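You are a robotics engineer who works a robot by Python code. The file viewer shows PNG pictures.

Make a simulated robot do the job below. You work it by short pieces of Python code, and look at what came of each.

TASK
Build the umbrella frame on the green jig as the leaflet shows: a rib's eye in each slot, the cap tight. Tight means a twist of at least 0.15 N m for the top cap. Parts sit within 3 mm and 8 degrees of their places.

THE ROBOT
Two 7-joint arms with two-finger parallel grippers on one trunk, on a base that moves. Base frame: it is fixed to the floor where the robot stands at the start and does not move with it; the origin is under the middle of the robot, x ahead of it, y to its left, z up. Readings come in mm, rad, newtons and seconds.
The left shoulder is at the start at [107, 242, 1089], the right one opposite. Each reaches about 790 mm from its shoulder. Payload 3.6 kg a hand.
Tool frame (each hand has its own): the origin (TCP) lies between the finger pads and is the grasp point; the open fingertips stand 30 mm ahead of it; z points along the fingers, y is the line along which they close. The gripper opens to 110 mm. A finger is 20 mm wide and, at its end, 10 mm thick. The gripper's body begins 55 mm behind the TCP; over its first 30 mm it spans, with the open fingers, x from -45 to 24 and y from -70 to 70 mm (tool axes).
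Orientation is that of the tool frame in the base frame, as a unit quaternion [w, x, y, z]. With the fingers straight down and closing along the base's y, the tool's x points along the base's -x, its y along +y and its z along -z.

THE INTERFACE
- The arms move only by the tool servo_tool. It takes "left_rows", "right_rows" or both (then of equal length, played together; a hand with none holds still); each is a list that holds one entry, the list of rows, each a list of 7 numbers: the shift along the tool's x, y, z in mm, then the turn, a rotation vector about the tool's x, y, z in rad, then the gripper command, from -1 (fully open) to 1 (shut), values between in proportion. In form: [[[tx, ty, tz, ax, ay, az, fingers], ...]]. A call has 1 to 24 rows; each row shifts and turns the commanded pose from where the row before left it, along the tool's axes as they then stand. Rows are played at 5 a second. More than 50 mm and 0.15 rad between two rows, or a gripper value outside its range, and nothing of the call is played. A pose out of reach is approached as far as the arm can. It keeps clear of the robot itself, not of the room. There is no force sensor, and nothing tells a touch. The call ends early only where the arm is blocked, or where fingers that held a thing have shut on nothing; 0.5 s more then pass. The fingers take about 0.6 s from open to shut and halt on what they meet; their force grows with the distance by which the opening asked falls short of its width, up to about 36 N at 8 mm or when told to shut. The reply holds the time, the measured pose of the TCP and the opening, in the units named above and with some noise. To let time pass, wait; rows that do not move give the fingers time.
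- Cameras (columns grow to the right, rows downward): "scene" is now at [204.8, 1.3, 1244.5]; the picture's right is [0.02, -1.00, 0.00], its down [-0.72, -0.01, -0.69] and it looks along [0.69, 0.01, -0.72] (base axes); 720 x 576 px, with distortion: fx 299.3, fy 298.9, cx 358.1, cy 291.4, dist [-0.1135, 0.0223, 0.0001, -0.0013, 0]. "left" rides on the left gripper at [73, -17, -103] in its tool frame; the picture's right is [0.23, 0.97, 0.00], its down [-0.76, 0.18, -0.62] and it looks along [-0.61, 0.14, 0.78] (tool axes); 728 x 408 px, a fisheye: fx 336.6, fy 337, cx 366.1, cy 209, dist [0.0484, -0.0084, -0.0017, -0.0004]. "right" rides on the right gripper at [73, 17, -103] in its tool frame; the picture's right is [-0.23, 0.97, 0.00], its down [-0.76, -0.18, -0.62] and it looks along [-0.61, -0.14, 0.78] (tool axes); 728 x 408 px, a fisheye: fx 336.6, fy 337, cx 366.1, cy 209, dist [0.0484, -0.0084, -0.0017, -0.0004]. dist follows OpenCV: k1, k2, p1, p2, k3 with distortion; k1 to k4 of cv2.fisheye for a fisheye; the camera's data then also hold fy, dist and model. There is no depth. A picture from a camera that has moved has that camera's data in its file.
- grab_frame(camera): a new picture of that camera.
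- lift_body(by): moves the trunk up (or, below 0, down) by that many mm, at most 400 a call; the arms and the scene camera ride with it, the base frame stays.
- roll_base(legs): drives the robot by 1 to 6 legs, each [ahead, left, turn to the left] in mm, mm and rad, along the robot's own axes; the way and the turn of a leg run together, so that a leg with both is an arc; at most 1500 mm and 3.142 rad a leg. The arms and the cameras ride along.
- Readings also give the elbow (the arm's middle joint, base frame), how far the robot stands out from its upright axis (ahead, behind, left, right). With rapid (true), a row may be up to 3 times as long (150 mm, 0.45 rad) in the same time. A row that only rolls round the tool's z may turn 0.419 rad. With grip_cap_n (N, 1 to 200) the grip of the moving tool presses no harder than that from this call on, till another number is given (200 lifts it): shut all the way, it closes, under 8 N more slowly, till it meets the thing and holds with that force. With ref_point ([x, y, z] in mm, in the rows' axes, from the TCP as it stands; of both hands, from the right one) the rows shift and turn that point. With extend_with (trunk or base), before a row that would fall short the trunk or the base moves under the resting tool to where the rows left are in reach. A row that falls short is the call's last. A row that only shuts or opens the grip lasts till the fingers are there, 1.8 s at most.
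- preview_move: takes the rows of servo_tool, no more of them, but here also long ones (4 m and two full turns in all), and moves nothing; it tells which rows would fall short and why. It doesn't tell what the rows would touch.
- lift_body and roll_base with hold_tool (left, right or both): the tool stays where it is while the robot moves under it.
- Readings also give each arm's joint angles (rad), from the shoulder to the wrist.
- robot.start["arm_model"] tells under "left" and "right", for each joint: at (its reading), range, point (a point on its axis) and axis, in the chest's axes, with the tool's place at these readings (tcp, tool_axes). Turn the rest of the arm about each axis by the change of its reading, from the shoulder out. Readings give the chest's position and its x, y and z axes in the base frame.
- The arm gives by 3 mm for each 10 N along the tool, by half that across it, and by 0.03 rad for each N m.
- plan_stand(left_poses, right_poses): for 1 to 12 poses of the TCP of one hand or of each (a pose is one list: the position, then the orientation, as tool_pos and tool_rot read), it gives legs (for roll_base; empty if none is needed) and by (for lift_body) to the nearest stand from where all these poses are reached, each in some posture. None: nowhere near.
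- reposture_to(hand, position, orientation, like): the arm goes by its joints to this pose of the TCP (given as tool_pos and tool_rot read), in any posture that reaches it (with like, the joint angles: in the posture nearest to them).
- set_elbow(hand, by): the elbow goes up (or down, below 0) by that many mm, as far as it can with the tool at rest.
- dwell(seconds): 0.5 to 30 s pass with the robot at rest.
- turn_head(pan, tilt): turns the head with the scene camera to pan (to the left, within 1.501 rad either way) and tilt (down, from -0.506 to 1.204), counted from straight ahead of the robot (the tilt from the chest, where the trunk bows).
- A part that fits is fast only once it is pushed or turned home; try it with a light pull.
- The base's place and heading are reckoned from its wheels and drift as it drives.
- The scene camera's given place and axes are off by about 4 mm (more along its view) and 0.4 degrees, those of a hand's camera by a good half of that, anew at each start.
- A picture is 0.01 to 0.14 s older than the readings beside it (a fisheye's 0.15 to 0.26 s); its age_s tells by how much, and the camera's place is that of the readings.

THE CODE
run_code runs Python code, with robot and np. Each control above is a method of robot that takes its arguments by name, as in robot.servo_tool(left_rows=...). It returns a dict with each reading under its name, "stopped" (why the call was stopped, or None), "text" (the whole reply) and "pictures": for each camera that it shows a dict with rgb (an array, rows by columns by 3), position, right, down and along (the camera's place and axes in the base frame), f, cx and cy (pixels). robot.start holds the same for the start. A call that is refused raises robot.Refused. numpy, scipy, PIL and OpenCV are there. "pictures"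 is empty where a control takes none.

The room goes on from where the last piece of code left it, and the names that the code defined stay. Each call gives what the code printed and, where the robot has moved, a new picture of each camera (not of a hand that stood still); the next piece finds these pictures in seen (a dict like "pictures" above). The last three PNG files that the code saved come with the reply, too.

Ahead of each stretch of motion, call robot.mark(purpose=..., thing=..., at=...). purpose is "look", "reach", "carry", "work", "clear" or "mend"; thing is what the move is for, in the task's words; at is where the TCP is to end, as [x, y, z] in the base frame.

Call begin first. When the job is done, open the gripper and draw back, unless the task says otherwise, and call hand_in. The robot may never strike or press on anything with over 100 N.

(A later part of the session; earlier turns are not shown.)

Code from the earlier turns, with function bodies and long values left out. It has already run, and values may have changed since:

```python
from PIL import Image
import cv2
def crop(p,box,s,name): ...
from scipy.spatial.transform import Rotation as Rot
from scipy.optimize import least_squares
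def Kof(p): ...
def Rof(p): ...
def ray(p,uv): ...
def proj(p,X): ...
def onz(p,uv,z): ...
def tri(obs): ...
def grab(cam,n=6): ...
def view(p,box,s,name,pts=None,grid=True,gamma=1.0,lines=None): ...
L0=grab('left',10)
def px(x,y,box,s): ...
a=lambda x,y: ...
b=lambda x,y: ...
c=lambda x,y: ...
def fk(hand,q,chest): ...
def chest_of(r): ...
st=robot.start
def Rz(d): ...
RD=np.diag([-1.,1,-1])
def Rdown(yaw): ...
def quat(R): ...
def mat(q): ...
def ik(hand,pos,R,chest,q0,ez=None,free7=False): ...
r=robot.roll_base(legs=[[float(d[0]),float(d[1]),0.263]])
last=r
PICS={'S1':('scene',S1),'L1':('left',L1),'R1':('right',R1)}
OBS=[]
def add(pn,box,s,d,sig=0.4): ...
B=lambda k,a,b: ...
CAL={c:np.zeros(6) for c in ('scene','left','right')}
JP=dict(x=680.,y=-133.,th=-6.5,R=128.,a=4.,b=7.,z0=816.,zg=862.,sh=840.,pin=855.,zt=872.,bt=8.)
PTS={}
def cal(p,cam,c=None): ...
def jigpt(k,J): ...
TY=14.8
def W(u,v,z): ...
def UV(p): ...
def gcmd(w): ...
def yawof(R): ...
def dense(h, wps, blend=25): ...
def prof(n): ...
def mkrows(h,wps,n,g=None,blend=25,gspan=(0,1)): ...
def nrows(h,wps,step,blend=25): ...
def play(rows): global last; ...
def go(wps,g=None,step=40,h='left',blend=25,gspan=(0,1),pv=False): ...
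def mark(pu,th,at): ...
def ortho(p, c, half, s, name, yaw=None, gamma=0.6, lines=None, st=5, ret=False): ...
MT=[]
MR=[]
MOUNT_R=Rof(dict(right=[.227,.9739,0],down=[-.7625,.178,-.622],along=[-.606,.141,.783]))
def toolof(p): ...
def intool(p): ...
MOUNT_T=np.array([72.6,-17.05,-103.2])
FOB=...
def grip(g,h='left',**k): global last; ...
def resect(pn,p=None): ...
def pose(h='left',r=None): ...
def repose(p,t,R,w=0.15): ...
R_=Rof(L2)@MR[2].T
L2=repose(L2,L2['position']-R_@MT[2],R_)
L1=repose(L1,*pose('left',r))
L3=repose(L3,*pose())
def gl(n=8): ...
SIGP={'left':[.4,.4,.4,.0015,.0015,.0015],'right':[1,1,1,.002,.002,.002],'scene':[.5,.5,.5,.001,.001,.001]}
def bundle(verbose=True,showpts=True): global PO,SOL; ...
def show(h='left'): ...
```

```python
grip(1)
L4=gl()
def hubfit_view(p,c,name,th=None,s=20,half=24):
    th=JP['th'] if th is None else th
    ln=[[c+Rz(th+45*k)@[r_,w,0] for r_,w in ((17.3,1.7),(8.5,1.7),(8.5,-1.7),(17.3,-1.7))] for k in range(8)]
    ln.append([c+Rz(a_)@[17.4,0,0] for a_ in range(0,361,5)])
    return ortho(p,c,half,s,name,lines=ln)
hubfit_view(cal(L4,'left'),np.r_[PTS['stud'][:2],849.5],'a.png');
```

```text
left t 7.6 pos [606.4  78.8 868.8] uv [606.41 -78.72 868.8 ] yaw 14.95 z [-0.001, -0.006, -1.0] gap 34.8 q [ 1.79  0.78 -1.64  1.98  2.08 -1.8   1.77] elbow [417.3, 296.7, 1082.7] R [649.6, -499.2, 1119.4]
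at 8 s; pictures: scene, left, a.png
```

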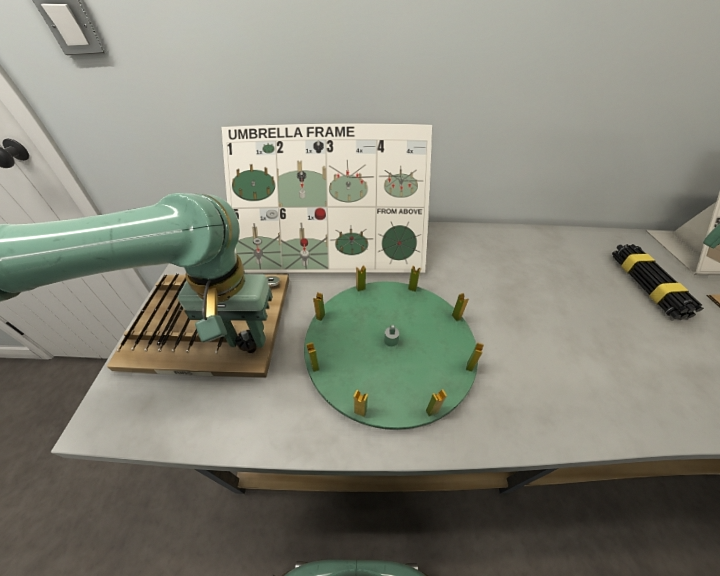

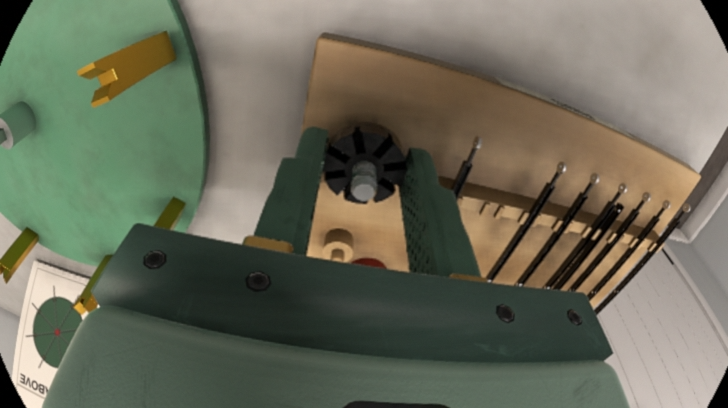

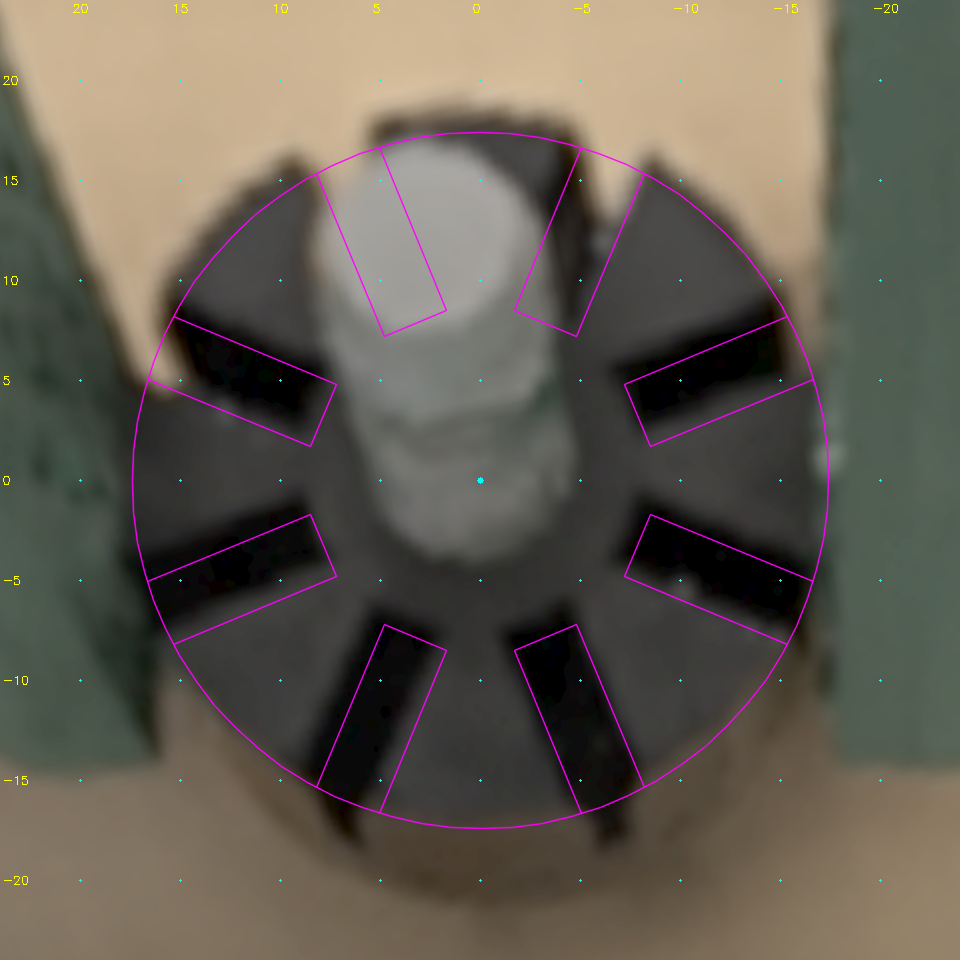

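```python
p,R=pose(); HUBZ=p[2]
JC=np.array([JP['x'],JP['y']])
mark('carry','hub onto the jig pin',np.r_[JC,HUBZ+18])
go([(np.r_[p[:2],938],Rdown(TY)),(np.r_[JC,936],Rdown(TY))],step=35,blend=35)
L5=gl(10);S5=grab('scene',6)
view(L5,(0,0,728,300),1.8,'a.png',gamma=0.7)
view(L5,(320,80,410,170),11,'b.png',gamma=0.6)
view(S5,(350,270,440,360),10,'c.png',gamma=0.6)
```

```text
left t 10.2 pos [ 689.6 -145.9  933.5] uv [ 629.45 -317.21  933.5 ] yaw 14.82 z [-0.001, 0.004, -1.0] gap 34.8 q [ 1.95  0.02 -1.63  1.39  2.31 -1.87  1.97] elbow [534.8, 98.7, 1133.5] R [649.7, -499.4, 1119.3]
at 10 s; pictures: scene, left, a.png, b.png, c.png
```

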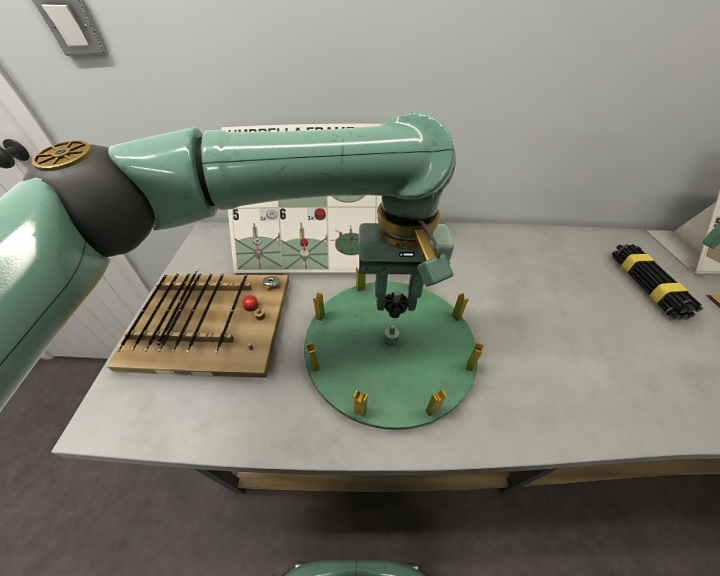

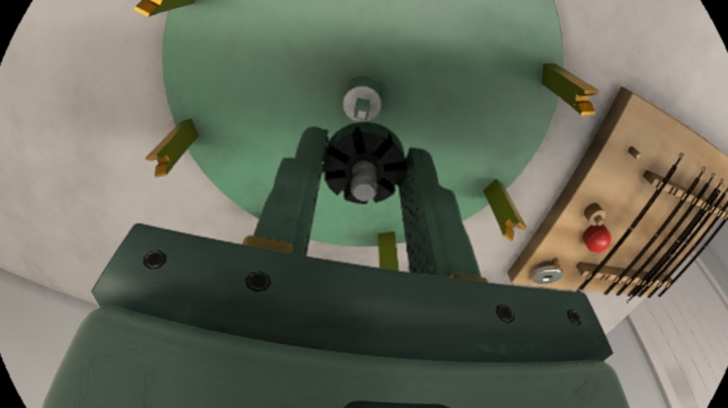

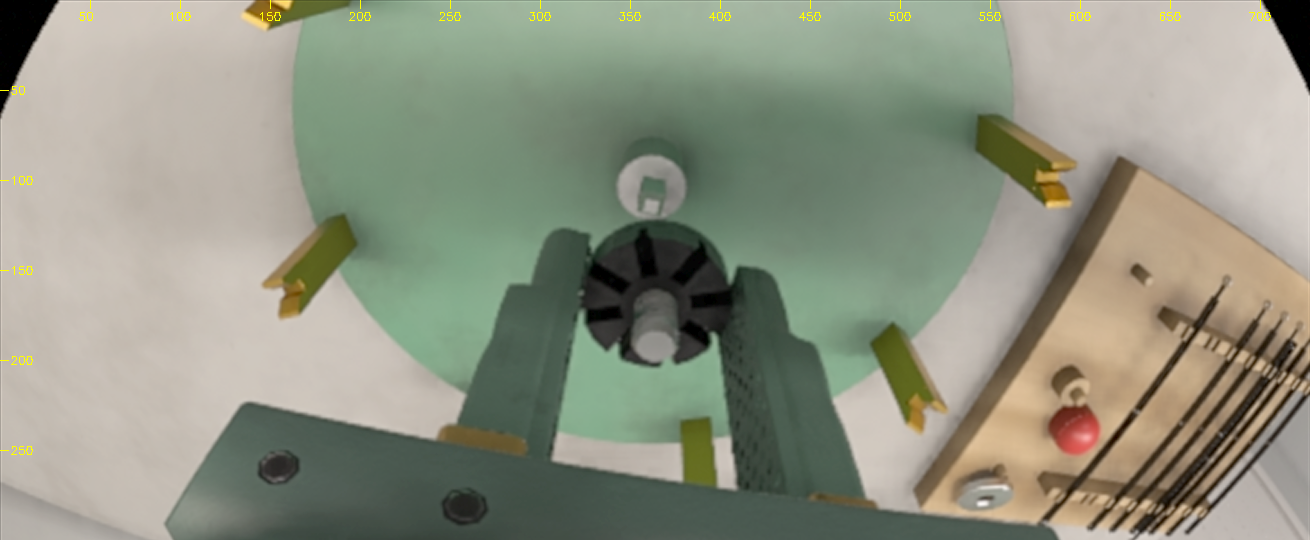

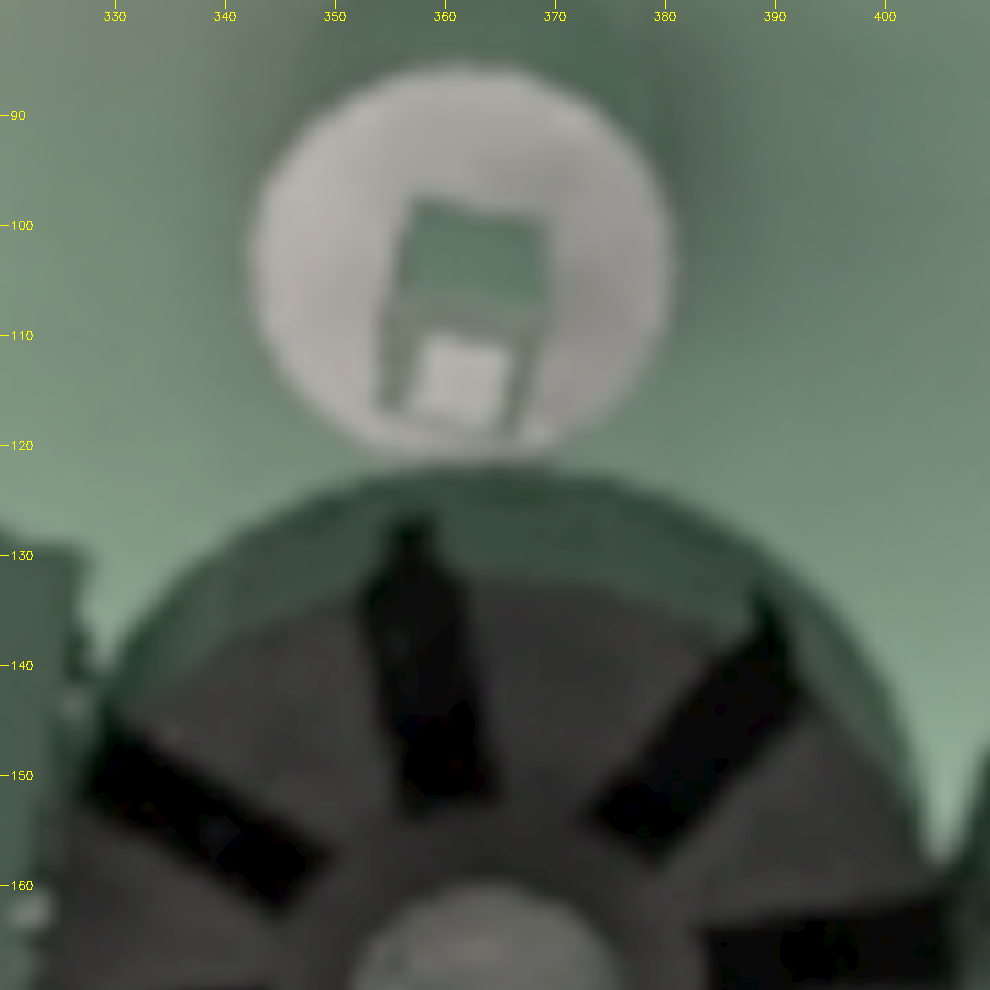

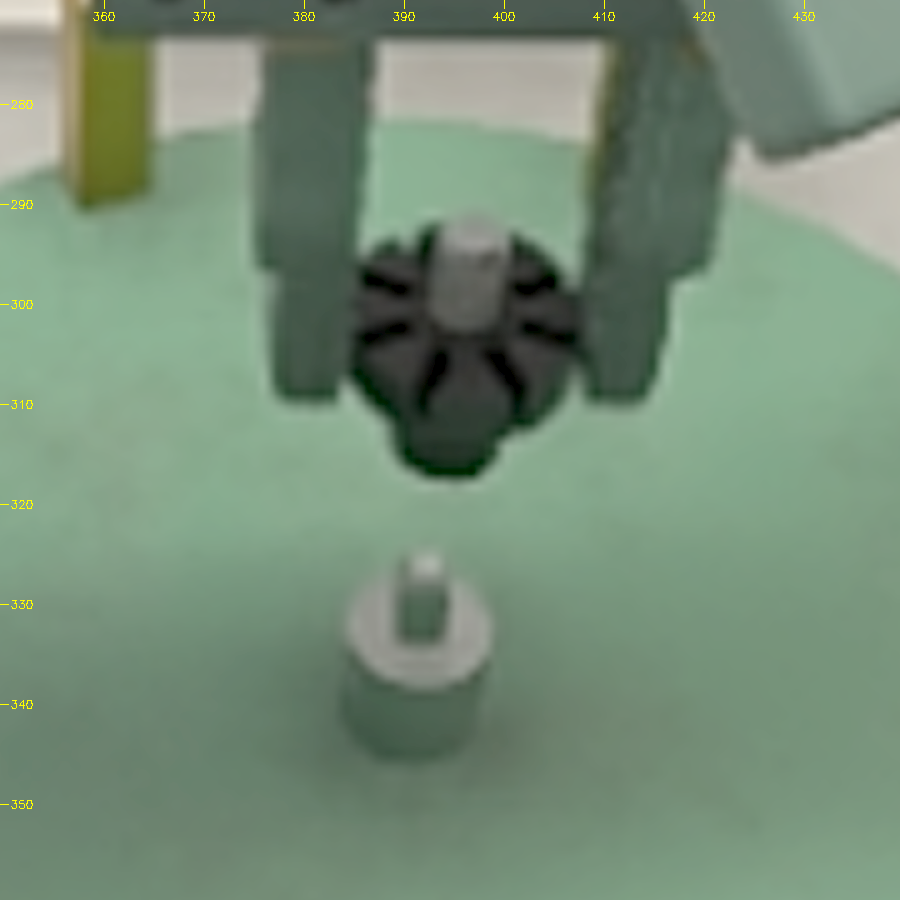

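```python
view(L5,(125,0,225,190),6,'a.png',gamma=0.7)
view(L5,(470,50,620,250),6,'b.png',gamma=0.7)
view(L5,(500,140,728,310),5.8,'c.png',gamma=0.7)
print(L5['stated'][0],L4['stated'][0])
```

```text
[ 687.63 -146.47  933.87] [605.26  78.94 865.95]
at 10 s; pictures: a.png, b.png, c.png
```

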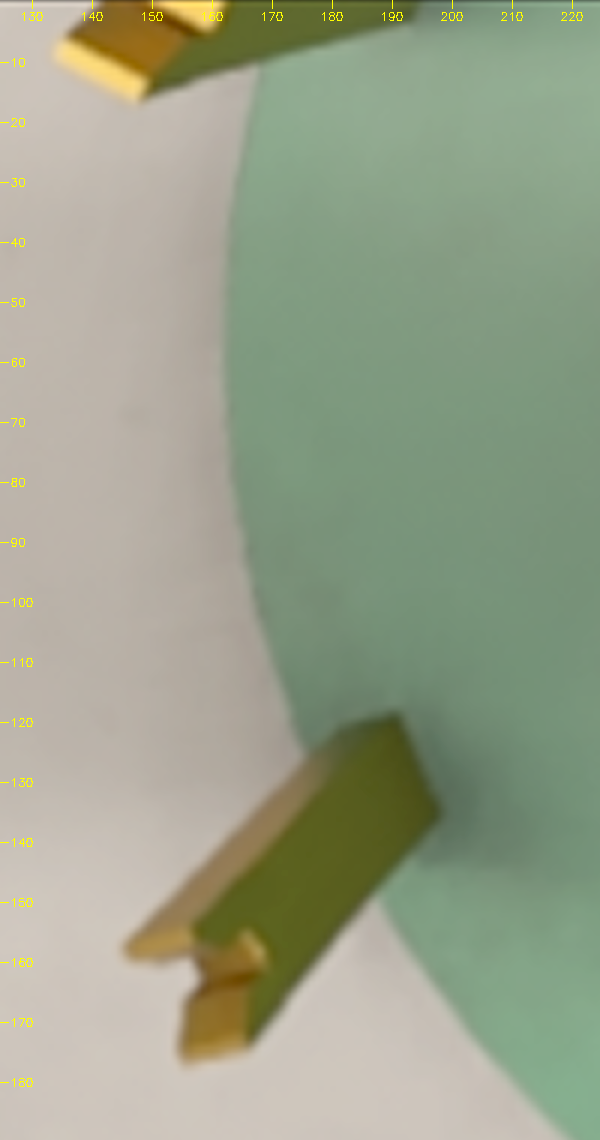

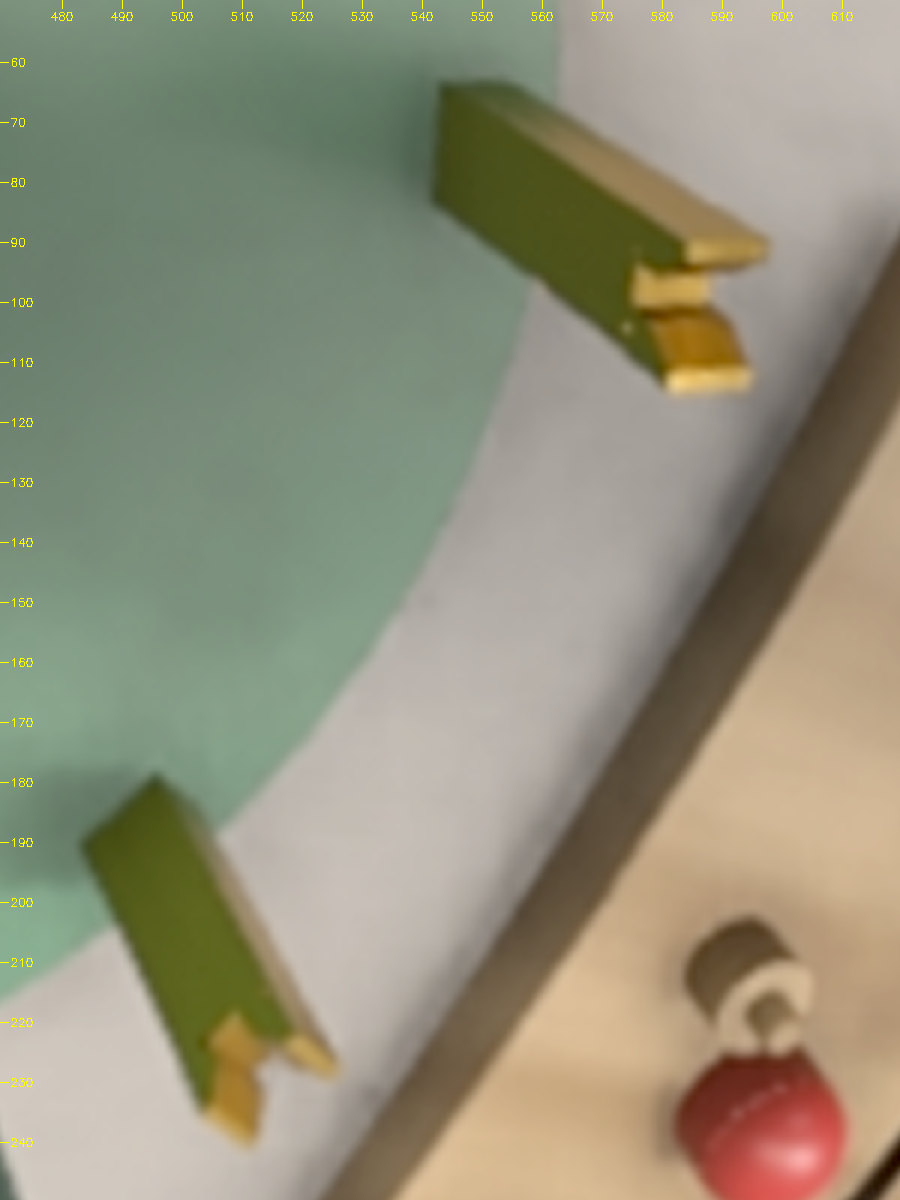

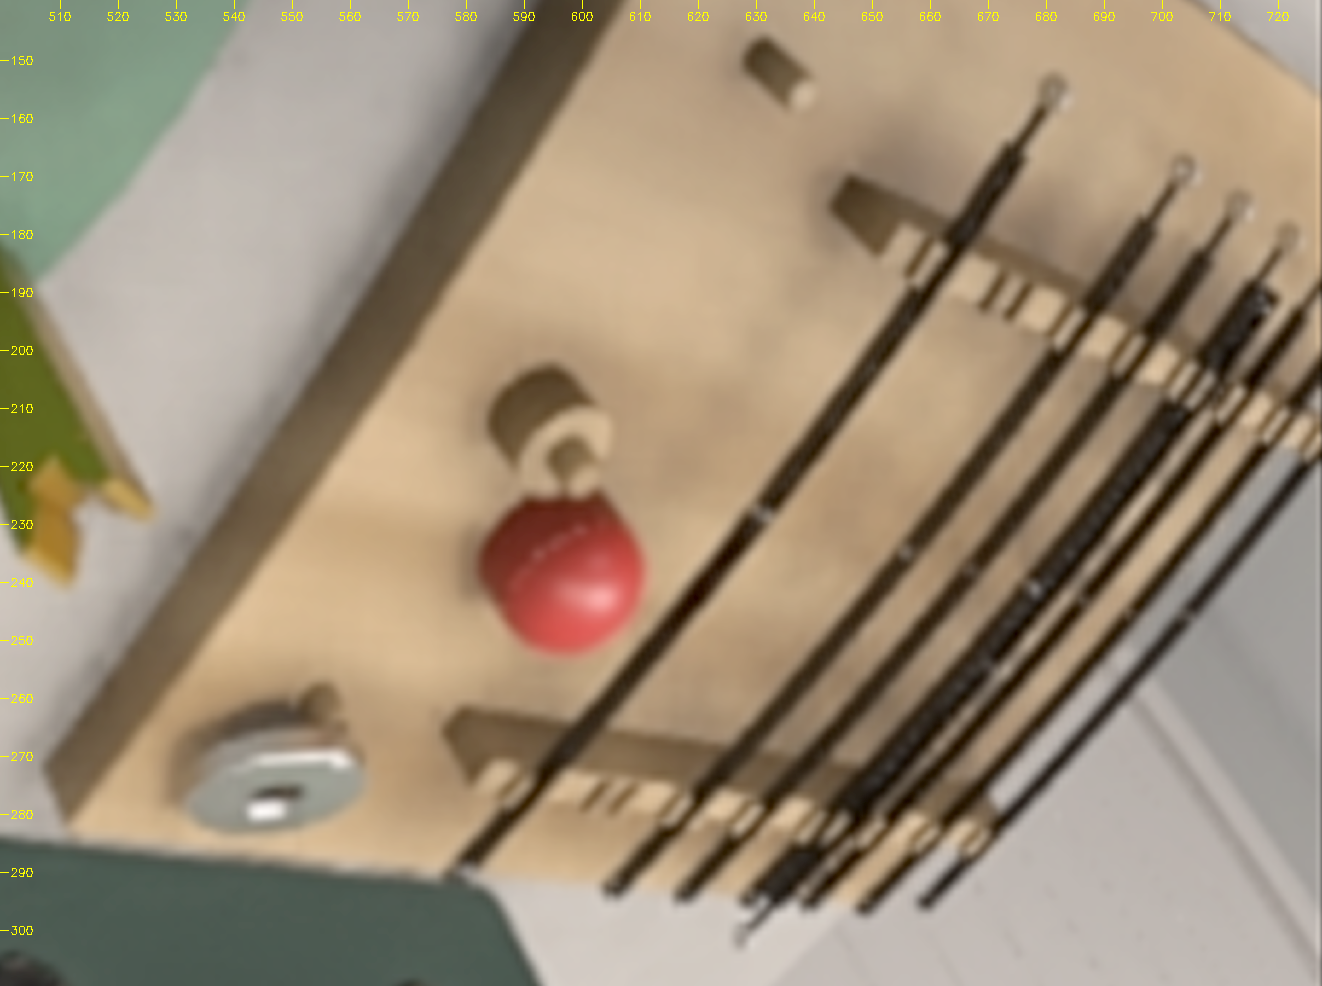

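```python
PICS['L5']=('left',L5)
Tt=lambda k,a,b:('T',k,a,b)
add('L5',(125,0),6,{B(7,-1,-1):(398,709),B(7,-1,1):(444,814),Tt(7,1,1):(181,1065),Tt(7,-1,1):(252,1049),Tt(7,1,-1):(121,946),Tt(6,1,1):(52,56),Tt(6,-1,1):(139,103)})
add('L5',(470,50),6,{B(2,-1,1):(441,85),B(2,-1,-1):(432,201),('G',2):(672,286),Tt(2,-1,-1):(668,393),Tt(2,1,-1):(753,390),Tt(2,1,1):(771,240),B(1,-1,1):(157,771),B(1,-1,-1):(80,845),Tt(1,1,-1):(250,1149),Tt(1,1,1):(342,1072)})
add('L5',(320,80),11,{('C','sh'):(462,264),('C','pin'):(461,380)})
add('L5',(0,0),1.8,{B(0,-1,-1):(680,420),B(0,-1,1):(710,417)},0.7)
add('L5',(500,140),5.8,{'eye8':(1054,92),'eye6':(1185,171),'eye5':(1240,206),'eye4':(1288,239),'band8':(762,515),'band6':(905,552),'band5':(971,572),'band7':(990,666),'bFR':(70,828),'eye7':(741,936),'washer':(272,803)},0.6)
add('L3',(0,20),4.5,{Tt(3,-1,1):(345,234),Tt(3,-1,-1):(420,396),Tt(3,1,1):(421,189),Tt(3,1,-1):(496,361)})
add('L2',(10,10),5,{Tt(3,-1,1):(628,178),Tt(3,-1,-1):(687,329),Tt(3,1,1):(711,141),Tt(3,1,-1):(769,294)})
bundle()
def best(pn): cam,pic=PICS[pn]; return cal(pic,cam,CAL[cam]+PO[pn])
def besttool(pn): return toolof(cal(PICS[pn][1],'left',PO[pn]))
for pn in ('L1','L2','L3','L5'):
    t,R=besttool(pn); pic=PICS[pn][1]; print(pn,t,R[:,2].round(4).tolist(),'read',pic['read'][0]-t,'stated',pic['stated'][0]-t)
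t,R=besttool('L5'); print('pin in tool',R.T@(jigpt(('C','pin'),JP)-t),R.T@(jigpt(('C','sh'),JP)-t),yawof(R))
```

```text
S1 rms 0.39 [] [0.09 0.02 0.07] [ 0.01 -0.    0.01]
L1 rms 0.42 [] [ 0.14  0.62 -0.82] [ 0.09 -0.07 -0.02]
R1 rms 0.47 [] [-0.29 -0.37  0.36] [-0.04 -0.01 -0.01]
L2 rms 0.45 [(('B', 2, 1, 1), array([1.3, 0.3]))] [ 0.14  0.29 -0.  ] [-0.02 -0.05  0.02]
L3 rms 0.39 [(('B', 2, 1, 1), array([1.3, 0.5]))] [-0.06 -0.71 -0.52] [ 0.01 -0.06  0.03]
L5 rms 54.98 [(('B', 7, -1, -1), array([ 1.5, -0.5])), (('B', 7, -1, 1), array([ 1.5, -0.7])), (('T', 7, 1, 1), array([2.8, 0.9])), (('T', 7, -1, 1), array([2.4, 0.9])), (('T', 7, 1, -1), array([1.6, 0.5])), (('T', 6, 1, 1), array([ 0.3, -2.6])), (('T', 6, -1, 1), array([ 0.3, -3. ])), (('B', 2, -1, 1), array([-42.1, 111.9])), (('B', 2, -1, -1), array([-53.4, 104.6])), (('G', 2), array([-64.7, 123.1])), (('T', 2, -1, -1), array([-71.6, 118. ])), (('T', 2, 1, -1), array([-78.2, 123.9])), (('T', 2, 1, 1), array([-65. , 135.7])), (('B', 1, -1, 1), array([-96.6,  51. ])), (('B', 1, -1, -1), array([-100.4,   40.9])), (('T', 1, 1, -1), array([-124.3,   46.2])), (('T', 1, 1, 1), array([-120. ,   56.6])), (('C', 'sh'), array([ 6., -2.])), (('C', 'pin'), array([ 6.6, -1.9])), (('B', 0, -1, -1), array([-106.3,  -25.1])), (('B', 0, -1, 1), array([-107.6,  -15.8])), ('eye8', array([ 1.9, -2.7])), ('eye6', array([ 1.5, -2.6])), ('eye5', array([ 1.3, -2.6])), ('eye4', array([ 1.3, -2.8])), ('band8', array([ 1.7, -2.7])), ('band6', array([ 1.4, -2.8])), ('band5', array([ 1.3, -3.1])), ('band7', array([ 1. , -2.8])), ('bFR', array([ 0.4, -1.5])), ('eye7', array([ 0.3, -2.3])), ('washer', array([ 0.7, -3. ]))] [-0.39 -0.94  1.3 ] [-0.39  0.33  0.24]
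fingers [[-0.5, -0.1], [0.1, -1.1], [-0.2, -0.1], [-0.0, 1.1], [0.4, 0.4], [0.3, 0.1], [0.0, -0.4]]
scene [4.01 0.84 5.54] [ 0.29 -0.04  0.21]
left [ 0.64 -2.04 -1.11] [-0.5   0.09  0.25]
right [-0.95 -1.25  2.23] [-0.09 -0.02 -0.03]
{'x': 687.69, 'y': -143.07, 'th': -7.65, 'R': 135.79, 'a': 4.95, 'b': 7.54, 'z0': 814.49, 'zg': 860.12, 'sh': 836.97, 'pin': 853.88, 'zt': 869.73, 'bt': 7.92, 'fx': 9.63, 'fe': 1.3, 'fz': 29.51}
bFR [793.57  94.76 819.32] [ 791.45 -111.1   819.32]
bNL [500.57 303.91 821.5 ] [561.59 165.96 821.5 ]
bNR [571.71  37.3  817.59] [ 562.27 -109.98  817.59]
band1 [611.76 309.47 840.11] [670.52 142.93 840.11]
band2 [621.47 286.78 839.47] [674.1  118.52 839.47]
band3 [627.37 262.04 839.65] [673.49  93.08 839.65]
band4 [634.23 238.76 839.4 ] [674.18  68.82 839.4 ]
band5 [641.56 215.46 837.8 ] [675.31  44.43 837.8 ]
band6 [648.13 190.93 837.3 ] [675.4   19.03 837.3 ]
band7 [653.13 253.49 838.71] [696.21  78.24 838.71]
band8 [660.27 141.93 838.49] [674.62 -31.45 838.49]
eye1 [526.95 288.58 838.75] [583.18 144.4  838.75]
eye2 [536.81 265.26 838.35] [586.76 119.33 838.35]
eye3 [543.09 241.06 838.25] [586.66  94.34 838.25]
eye4 [549.59 217.12 837.84] [586.82  69.52 837.84]
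eye5 [555.85 192.82 837.81] [586.66  44.43 837.81]
eye6 [562.16 168.54 837.69] [586.56  19.34 837.69]
eye7 [739.92 278.35 838.6 ] [786.48  80.11 838.6 ]
eye8 [574.68 119.9  837.41] [586.24 -30.88 837.41]
stud [605.98  77.72 865.72] [605.73 -79.65 865.72]
washer [761.03 114.57 830.06] [765.05 -83.63 830.06]
L1 [ 533.25  180.9  1079.52] [-0.0016, -0.0023, -1.0] read [ 0.05 -0.   -0.92] stated [ 0.71  0.64 -0.88]
L2 [604.25  78.14 913.13] [-0.003, 0.003, -1.0] read [-0.25 -0.14 -0.33] stated [-0.1  -0.17  0.43]
L3 [605.43  78.06 868.74] [0.001, -0.0041, -1.0] read [0.87 0.54 0.46] stated [-0.29  0.8  -2.33]
L5 [ 689.81 -145.29  932.47] [0.0023, 0.0128, -0.9999] read [-0.21 -0.61  1.03] stated [-2.18 -1.18  1.4 ]
pin in tool [ 1.91  1.77 78.6 ] [ 2.    1.57 95.51] 14.892787085048937
at 10 s; pictures: none, as the robot has not moved
```

```python
for i,o in enumerate(OBS):
    if o[0]=='L5' and not isinstance(o[1],str) and o[1][0]!='C' and o[1][1] in (0,1,2):
        k=list(o[1]);k[1]+=1;OBS[i]=(o[0],tuple(k),o[2],o[3])
bundle(False);bundle()
for pn in ('L1','L2','L3','L5'):
    t,R=besttool(pn); pic=PICS[pn][1]; print(pn,t,R[:,2].round(4).tolist(),'read',pic['read'][0]-t,'stated',pic['stated'][0]-t)
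t,R=besttool('L5'); print('pin in tool',R.T@(jigpt(('C','pin'),JP)-t),R.T@(jigpt(('C','sh'),JP)-t),yawof(R))
```

```text
S1 rms 0.29 [] [ 0.12 -0.    0.04] [0.01 0.   0.  ]
L1 rms 0.28 [] [ 0.21  0.46 -0.08] [-0.01 -0.06 -0.03]
R1 rms 0.31 [] [-0.87  0.17  0.21] [-0.01  0.   -0.07]
L2 rms 0.31 [] [-0.24  0.25  0.67] [-0.02 -0.02  0.04]
L3 rms 0.31 [] [-0.3  -1.21  0.25] [-0.01 -0.02  0.07]
L5 rms 0.30 [] [ 0.37  0.5  -0.89] [ 0.01  0.14 -0.08]
fingers [[-0.4, -0.3], [-0.0, -0.9], [-0.3, 0.0], [0.1, 0.6], [0.3, -0.2], [0.3, 0.7], [0.0, 0.1]]
scene [ 5.85 -0.01  3.04] [0.17 0.   0.08]
left [ 0.58 -1.23 -0.42] [-0.11  0.15  0.04]
right [-3.74  0.56  1.27] [-0.03  0.   -0.17]
{'x': 690.92, 'y': -145.76, 'th': -7.64, 'R': 137.61, 'a': 5.03, 'b': 7.73, 'z0': 810.18, 'zg': 857.11, 'sh': 833.05, 'pin': 850.24, 'zt': 866.84, 'bt': 8.03, 'fx': 9.57, 'fe': 1.24, 'fz': 29.83}
bFR [792.61  94.89 817.17] [ 790.56 -110.72  817.17]
bNL [499.81 303.57 819.76] [560.77 165.83 819.76]
bNR [572.31  36.35 814.75] [ 562.61 -111.05  814.75]
band1 [611.25 309.63 837.85] [670.06 143.22 837.85]
band2 [621.08 286.88 837.49] [673.76 118.71 837.49]
band3 [627.01 262.09 837.63] [673.16  93.23 837.63]
band4 [634.14 238.94 837.32] [674.14  69.03 837.32]
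band5 [640.94 215.11 836.27] [674.63  44.25 836.27]
band6 [647.53 190.67 835.61] [674.75  18.93 835.61]
band7 [652.16 253.24 836.98] [695.22  78.25 836.98]
band8 [660.02 141.73 836.93] [674.33 -31.57 836.93]
eye1 [526.38 288.42 836.99] [582.59 144.39 836.99]
eye2 [536.32 265.09 836.65] [586.24 119.29 836.65]
eye3 [542.71 240.88 836.59] [586.24  94.25 836.59]
eye4 [549.1  216.65 836.42] [586.23  69.2  836.42]
eye5 [555.43 192.3  836.5 ] [586.13  44.04 836.5 ]
eye6 [561.84 168.02 836.47] [586.12  18.92 836.47]
eye7 [737.8  278.29 835.98] [784.41  80.59 835.98]
eye8 [574.54 119.47 836.28] [585.99 -31.26 836.28]
stud [606.83  77.95 863.63] [606.61 -79.65 863.63]
washer [760.01 114.75 828.65] [764.11 -83.2  828.65]
L1 [ 533.65  181.2  1078.96] [-0.0002, -0.0016, -1.0] read [-0.35 -0.3  -0.36] stated [ 0.31  0.34 -0.32]
L2 [604.73  78.06 912.58] [-0.0034, 0.0036, -1.0] read [-0.73 -0.06  0.22] stated [-0.57 -0.1   0.98]
L3 [605.6   77.98 867.85] [0.0009, -0.0031, -1.0] read [0.7  0.62 1.35] stated [-0.46  0.88 -1.44]
L5 [ 688.83 -145.47  934.56] [-0.001, 0.0043, -1.0] read [ 0.77 -0.43 -1.06] stated [-1.19 -1.   -0.69]
pin in tool [-1.93 -1.19 84.31] [ -1.93  -1.26 101.5 ] 15.017182670630286
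at 10 s; pictures: none, as the robot has not moved
```

```python
def fit_hub(p,c0,th0,ks=range(8),z=None,verbose=True,scale=True):
    # match a slot pattern on the hub's top face; returns centre, turn, scale
    g=cv2.GaussianBlur(p['rgb'].astype(np.float32).mean(2),(0,0),0.5)
    from scipy.ndimage import map_coordinates as mc
    rr,ww=np.meshgrid(np.arange(6.8,15.1,0.3),np.arange(-3.0,3.01,0.2)); rr=rr.ravel();ww=ww.ravel(); m=np.abs(ww)<rr*0.4; rr=rr[m];ww=ww[m]
    sg=lambda x:0.5+0.5*np.tanh(x/0.5)
    def f(x):
        res=[]
        for k in ks:
            X=np.array(c0)+[x[0],x[1],0]+np.c_[rr,ww,0*rr]@Rz(th0+x[2]+45*k).T
            uv=proj(p,X); I=mc(g,[uv[:,1],uv[:,0]],order=1)
            T=sg(x[4]-np.abs(ww))*sg(rr-x[3]); A=np.c_[np.ones_like(T),T]
            res.append(I-A@np.linalg.lstsq(A,I,rcond=None)[0])
        return np.concatenate(res)
    s=min([least_squares(f,[dx,dy,0,8.2,1.7],loss='soft_l1',f_scale=3,diff_step=None,x_scale=[1,1,4,1,1]) for dx,dy in ((0,0),(1,0),(-1,0),(0,1),(0,-1))],key=lambda s:s.cost)
    c=np.array(c0)+[s.x[0],s.x[1],0]
    if verbose: print('hub',c,'th %.2f'%(th0+s.x[2]),'rin %.2f halfw %.2f'%tuple(s.x[3:]),'rms %.1f'%np.sqrt((s.fun**2).mean()))
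    return c,th0+s.x[2]
t3,R3=besttool('L3'); t5,R5=besttool('L5')
for z in (846,847.5,849):
    print(z); fit_hub(best('L3'),np.r_[PTS['stud'][:2],z],JP['th'],[2,3,4,5,6,7]); fit_hub(best('L2'),np.r_[PTS['stud'][:2],z],JP['th'],[2,3,4,5,6,7])
zt=847.5-t3[2]+t5[2]
c5,th5=fit_hub(best('L5'),np.r_[t5[:2]+[1,0],zt],JP['th'],[2,3,4,5,6,7])
print('offset',jigpt(('C','pin'),JP)-c5)
cS=cal(S5,'scene'); print(onz(cS,px(428,564,(350,270),10),JP['pin'])-onz(cS,px(475,237,(350,270),10),zt+16.1))
```

```text
846
hub [607.66  78.64 846.  ] th -7.76 rin 8.30 halfw 1.85 rms 4.3
hub [607.45  78.43 846.  ] th -7.42 rin 8.34 halfw 1.70 rms 6.0
847.5
hub [606.83  78.2  847.5 ] th -7.78 rin 8.19 halfw 1.84 rms 4.2
hub [606.86  78.11 847.5 ] th -7.51 rin 8.27 halfw 1.69 rms 5.9
849
hub [606.    77.78 849.  ] th -7.83 rin 8.07 halfw 1.82 rms 4.2
hub [606.22  77.81 849.  ] th -7.43 rin 8.16 halfw 1.68 rms 5.8
hub [ 689.75 -144.97  914.21] th -7.90 rin 8.26 halfw 1.92 rms 3.5
offset [  1.17  -0.79 -63.97]
[  1.84   0.58 -80.07]
at 10 s; pictures: none, as the robot has not moved
```

```python
p,R=pose(); P5=p.copy()
mark('carry','hub onto the jig pin',p+[1.3,-0.5,-48.5])
go([(p+[1.3,-0.5,-22],R),(p+[1.3,-0.5,-39],R)],step=10,blend=5)
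L6=gl(8);S6=grab('scene',6)
print(L6['stated'][0])
for L in (L5,L6):
    q=cal(repose({**L,'stated':(np.zeros(3),RD)},np.zeros(3),RD),'left'); fit_hub(q,[1,0,-20.35],-22.5,[2,3,4,5,6,7])
view(S6,(350,280,440,370),10,'c.png',gamma=0.6)
```

```text
left t 11.7 pos [ 690.3 -145.6  896.2] uv [ 630.21 -317.1   896.2 ] yaw 14.82 z [0.007, 0.007, -1.0] gap 34.8 q [ 1.87  0.02 -1.65  1.4   2.2  -1.82  1.96] elbow [536.8, 99.9, 1104.2] R [649.7, -499.0, 1119.4]
[ 689.63 -145.88  894.98]
hub [  1.02   0.18 -20.35] th -22.63 rin 8.26 halfw 1.92 rms 3.4
hub [  1.01   0.19 -20.35] th -22.66 rin 8.26 halfw 1.93 rms 3.3
at 12 s; pictures: scene, left, c.png
```

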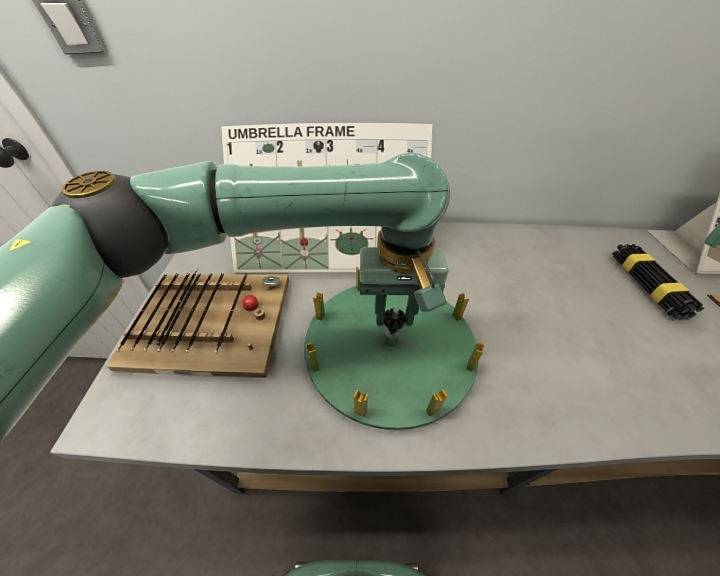

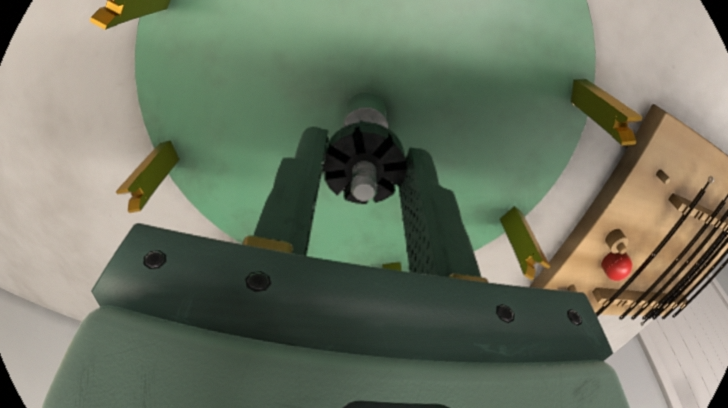

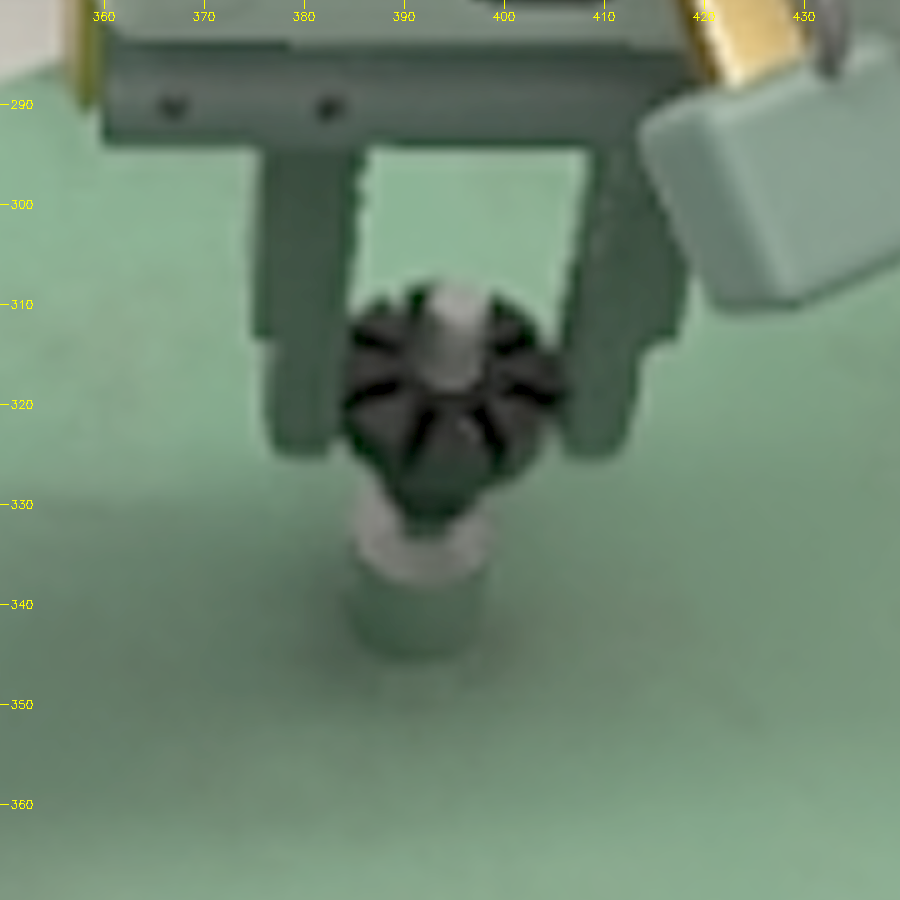

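```python
from scipy.ndimage import map_coordinates as mc
def edge_find(I,uv,n,rng,sign=None):
    s=np.arange(-rng,rng+.01,0.25); q=uv[:,None,:]+s[None,:,None]*n[:,None,:]
    v=mc(I,[q[...,1],q[...,0]],order=1,mode='nearest'); g=-np.gradient(v,axis=1)*4   # inside bright
    i=np.argmax(g,1); gm=g.max(1); w=np.clip(g-0.5*gm[:,None],0,None)*(np.abs(s[None]-s[i][:,None])<2.1)
    o=(w*s).sum(1)/np.maximum(w.sum(1),1e-9)
    return o,gm,(i>2)&(i<len(s)-3)
def chans(p):
    im=p['rgb'].astype(np.float32); r_,g_,b_=im.transpose(2,0,1)
    f=lambda a:cv2.GaussianBlur(a,(0,0),0.6)
    return f(g_-r_),f((r_+g_)/2-b_),f(b_),im
def handmask(gap,L=None):
    m=np.zeros((408,728),np.uint8); tq=intool(L2)
    cv2.fillPoly(m,[np.array([(128,214),(595,282),(622,356),(670,408),(30,408),(82,290)],np.int32)],1)
    for sgn in (-1,1):
        X=[[x,sgn*(gap/2+y),z] for x in (-12,12) for y,z in ((-1,32),(13,32),(-1,-60),(22,-60),(20,5))]
        cv2.fillConvexPoly(m,cv2.convexHull(proj(tq,X).astype(np.int32)),1)
    yy,xx=np.mgrid[:408,:728]; m[np.hypot(xx-366,yy-209)>385]=1; m[:4]=1;m[:,:4]=1;m[:,-4:]=1
    return m
RDISC=[148.,0]
def moved(p,x):
    t,R=toolof(p); t=t+x[:3]; R=Rot.from_rotvec(x[3:6]).as_matrix()@R; q=dict(p)
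    q['position']=t+R@MOUNT_T; q['right'],q['down'],q['along']=(R@MOUNT_R).T; return q
def track(p,gap,dbg=None,freeR=False,verbose=True):
    G,Y,Bl,im=chans(p); M=handmask(gap); c=np.array([JP['x'],JP['y'],0]); x=np.zeros(8)
    cp_=p['position']
    a=np.radians(np.arange(0,360,1.5)); e=np.c_[np.cos(a),np.sin(a),0*a]
    Xp=[];Tp=[];Np=[]
    for k in range(8):
        cs=[(i,j) for i in (-1,1) for j in (-1,1)]; mid=jigpt(('G',k),JP); d=(mid-cp_)[:2]; d/=np.linalg.norm(d); nn=np.array([-d[1],d[0],0])
        sc=[((jigpt(('B',k)+ij,JP)-cp_)@nn)/((jigpt(('B',k)+ij,JP)-cp_)[:2]@d) for ij in cs]
        for ij,sg in ((cs[np.argmax(sc)],1),(cs[np.argmin(sc)],-1)):
            b_=jigpt(('B',k)+ij,dict(JP,b=7.9))
            for h in np.arange(8,52,3.): Xp.append(b_+[0,0,h]);Tp.append([0,0,1]);Np.append(sg*nn)
    X0=np.vstack([c+e*RDISC[0]+[0,0,JP['z0']],Xp]); T=np.vstack([np.c_[-e[:,1],e[:,0],0*a],Tp]); N=np.vstack([e,Np]); isrim=np.arange(len(X0))<len(a)
    for rng in (6,4,3):
        q=cal(moved(p,x),'left'); X=X0+N*isrim[:,None]*x[6]; uv=proj(q,X); t=proj(q,X+T*0.5)-uv; t/=np.linalg.norm(t,axis=1)[:,None]; n=np.c_[-t[:,1],t[:,0]]
        n*=np.sign(((proj(q,X+N*0.5)-uv)*n).sum(1))[:,None]
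        ok=(uv[:,0]>3)&(uv[:,0]<724)&(uv[:,1]>3)&(uv[:,1]<404); iu=np.clip(uv,0,[727,407]).astype(int); ok&=M[iu[:,1],iu[:,0]]==0
        o1,g1,k1=edge_find(G,uv,n,rng); o2,g2,k2=edge_find(-Bl,uv,n,rng)
        yin=mc(Y,(uv-2.5*n).T[::-1],order=1,mode='nearest'); yout=mc(Y,(uv+3*n).T[::-1],order=1,mode='nearest')
        o=np.where(isrim,o1,o2); ok&=np.where(isrim,k1&(g1>5)&(yin<25)&(yout<25),k2&(g2>8))
        tg_=(uv+o[:,None]*n)[ok]
        def f(y): 
            r_=((proj(cal(moved(p,y),'left'),(X0+N*isrim[:,None]*y[6])[ok])-tg_)*n[ok]).sum(1)+y[7]*(~isrim[ok])
            return np.r_[r_/0.6,y[:3]/1.5,y[3:6]/0.002,y[6]/(10 if freeR else 1e-3),y[7]/1]
        s=least_squares(f,x,loss='cauchy' if rng<6 else 'soft_l1',f_scale=1.5,x_scale=[1,1,1,.005,.005,.005,1,1]); x=s.x
    r_=s.fun[:ok.sum()]*0.6; q=moved(p,x); t,R=toolof(q)
    if verbose: print('track n',(ok&isrim).sum(),(ok&~isrim).sum(),'med %.2f'%np.median(np.abs(r_)),'tool',t,'z',R[:,2].round(4).tolist(),'yaw %.2f'%yawof(R),'-read',t-p['read'][0],x[6:])
    if dbg:
        o=cv2.resize(p['rgb'],None,fx=2,fy=2,interpolation=cv2.INTER_CUBIC)
        for u,e_ in zip(tg_,r_): cv2.circle(o,tuple((u*2+.5).round().astype(int).tolist()),1,(0,0,255) if abs(e_)<0.7 else (255,0,0),-1)
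        Image.fromarray(o).save(dbg)
    return q
for uv in [(162.3,60),(562.5,60),(350,245)]: print(np.linalg.norm(onz(best('L5'),uv,JP['z0'])[:2]-[JP['x'],JP['y']]))
RDISC[0]=149.5
for pn,gp in (('L1',110),('L2',46),('L3',46),('L5',35)):
    print(besttool(pn)[0]); track(cal(PICS[pn][1],'left',PO[pn]),gp,'a.png',True)
track(L5,35);track(L6,35,'b.png');
```

```text
149.02825854317908
149.21286090953282
147.9871798629297
[ 533.65  181.2  1078.96]
track n 114 153 med 0.08 tool [ 534.96  180.37 1085.18] z [-0.0064, 0.0034, -1.0] yaw 14.47 -read [ 1.66 -0.53  6.58] [ 1.44 -0.22]
[604.73  78.06 912.58]
track n 78 76 med 0.12 tool [604.84  78.03 915.09] z [-0.0058, 0.0041, -1.0] yaw 14.56 -read [0.84 0.03 2.29] [ 1.03 -0.17]
[605.6   77.98 867.85]
track n 49 65 med 0.12 tool [605.73  77.78 868.73] z [0.0006, -0.0041, -1.0] yaw 14.93 -read [-0.57 -0.82 -0.47] [ 1.01 -0.13]
[ 688.83 -145.47  934.56]
track n 93 114 med 0.10 tool [ 688.68 -145.12  935.66] z [-0.0005, 0.0033, -1.0] yaw 14.95 -read [-0.92  0.78  2.16] [ 0.38 -0.25]
track n 92 114 med 0.10 tool [ 688.55 -145.04  935.08] z [0.0006, 0.0032, -1.0] yaw 14.93 -read [-1.05  0.86  1.58] [ 0.   -0.25]
track n 79 105 med 0.10 tool [ 690.47 -146.53  896.12] z [0.0031, 0.0048, -1.0] yaw 14.91 -read [ 0.17 -0.93 -0.08] [-0.   -0.27]
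at 12 s; pictures: a.png, b.png
```

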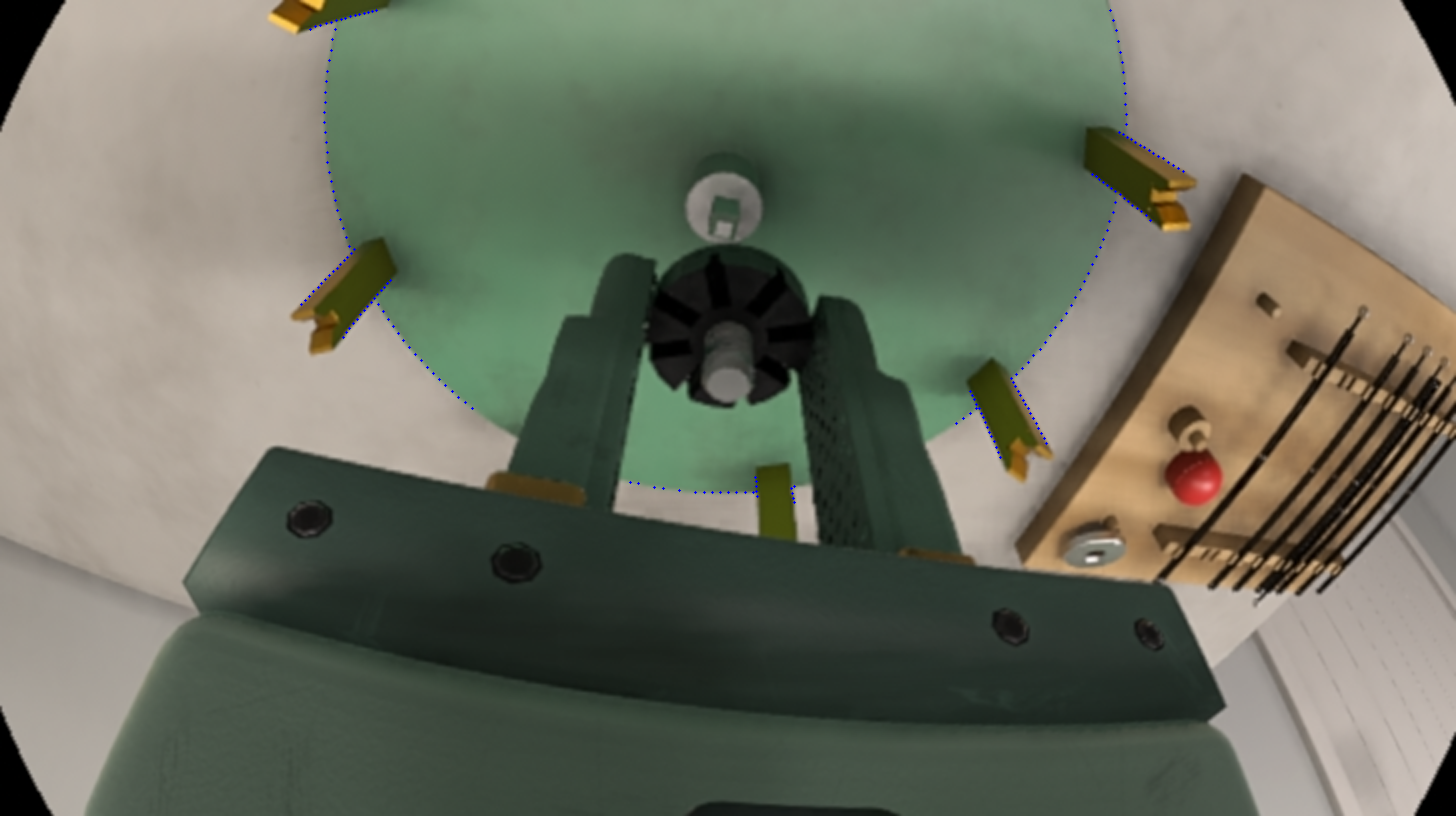

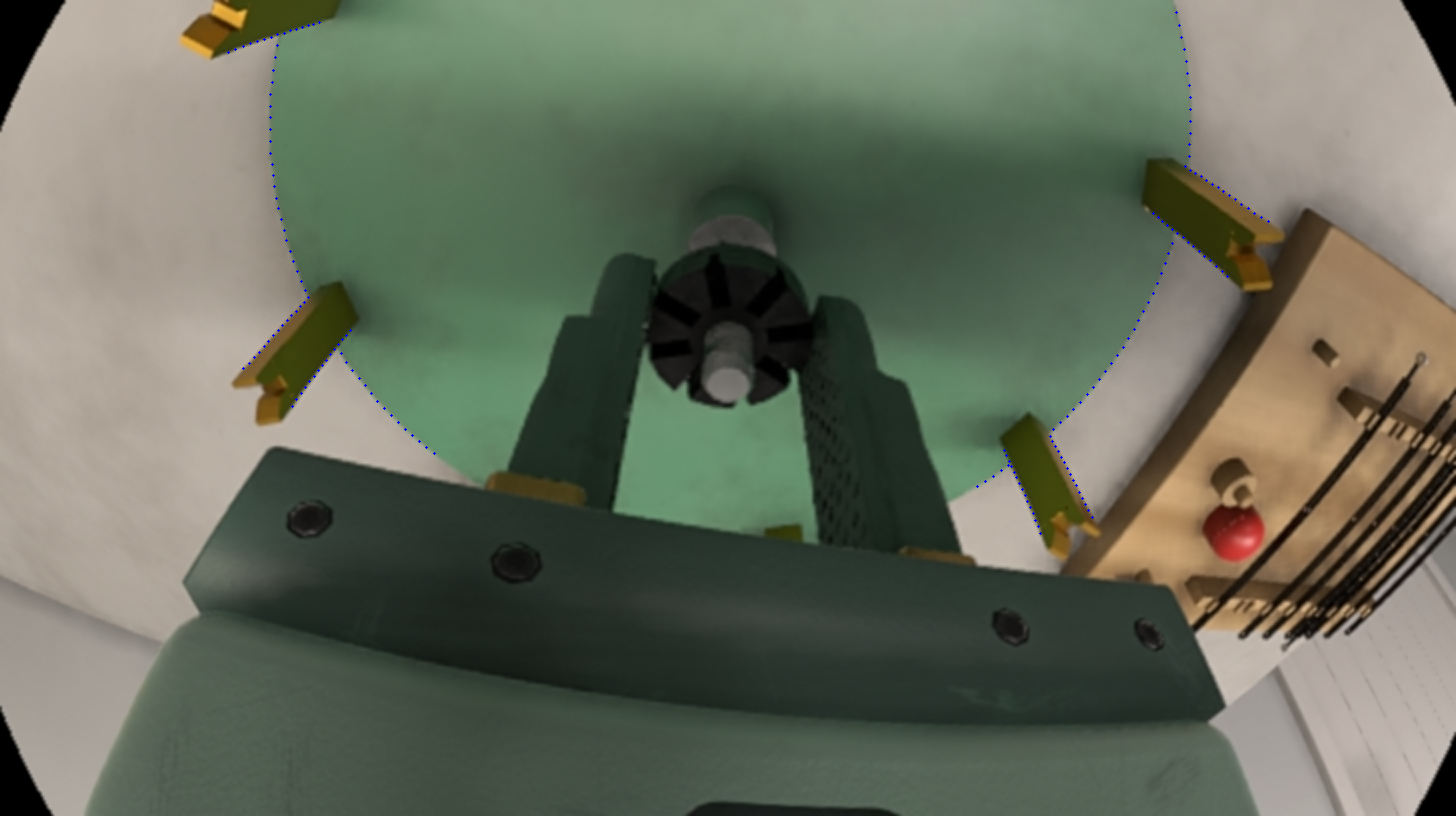

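```python
p,R=pose()
mark('work','press the hub home on the jig pin',p+[0,0,-10])
go([(p+[0,0,-13],R)],step=5)
L7=gl(8);S7=grab('scene',6)
T7=track(L7,35)
def hubinhand(L): return fit_hub(cal(repose({**L,'stated':(np.zeros(3),RD)},np.zeros(3),RD),'left'),[1,0,-20.35],-22.5,[2,3,4,5,6,7])
hubinhand(L7)
view(S7,(350,280,440,370),10,'c.png',gamma=0.6)
```

```text
left t 13.0 pos [ 689.6 -145.4  881.8] uv [ 629.58 -316.73  881.8 ] yaw 14.82 z [0.005, 0.005, -1.0] gap 34.8 q [ 1.84  0.02 -1.66  1.4   2.17 -1.8   1.95] elbow [541.0, 99.6, 1095.5] R [649.2, -499.3, 1119.7]
track n 75 100 med 0.09 tool [ 690.14 -146.19  883.77] z [0.0098, 0.0051, -0.9999] yaw 14.87 -read [ 0.54 -0.79  1.97] [ 0.   -0.27]
hub [  1.02   0.16 -20.35] th -22.66 rin 8.28 halfw 1.91 rms 3.8
at 13 s; pictures: scene, left, c.png
```

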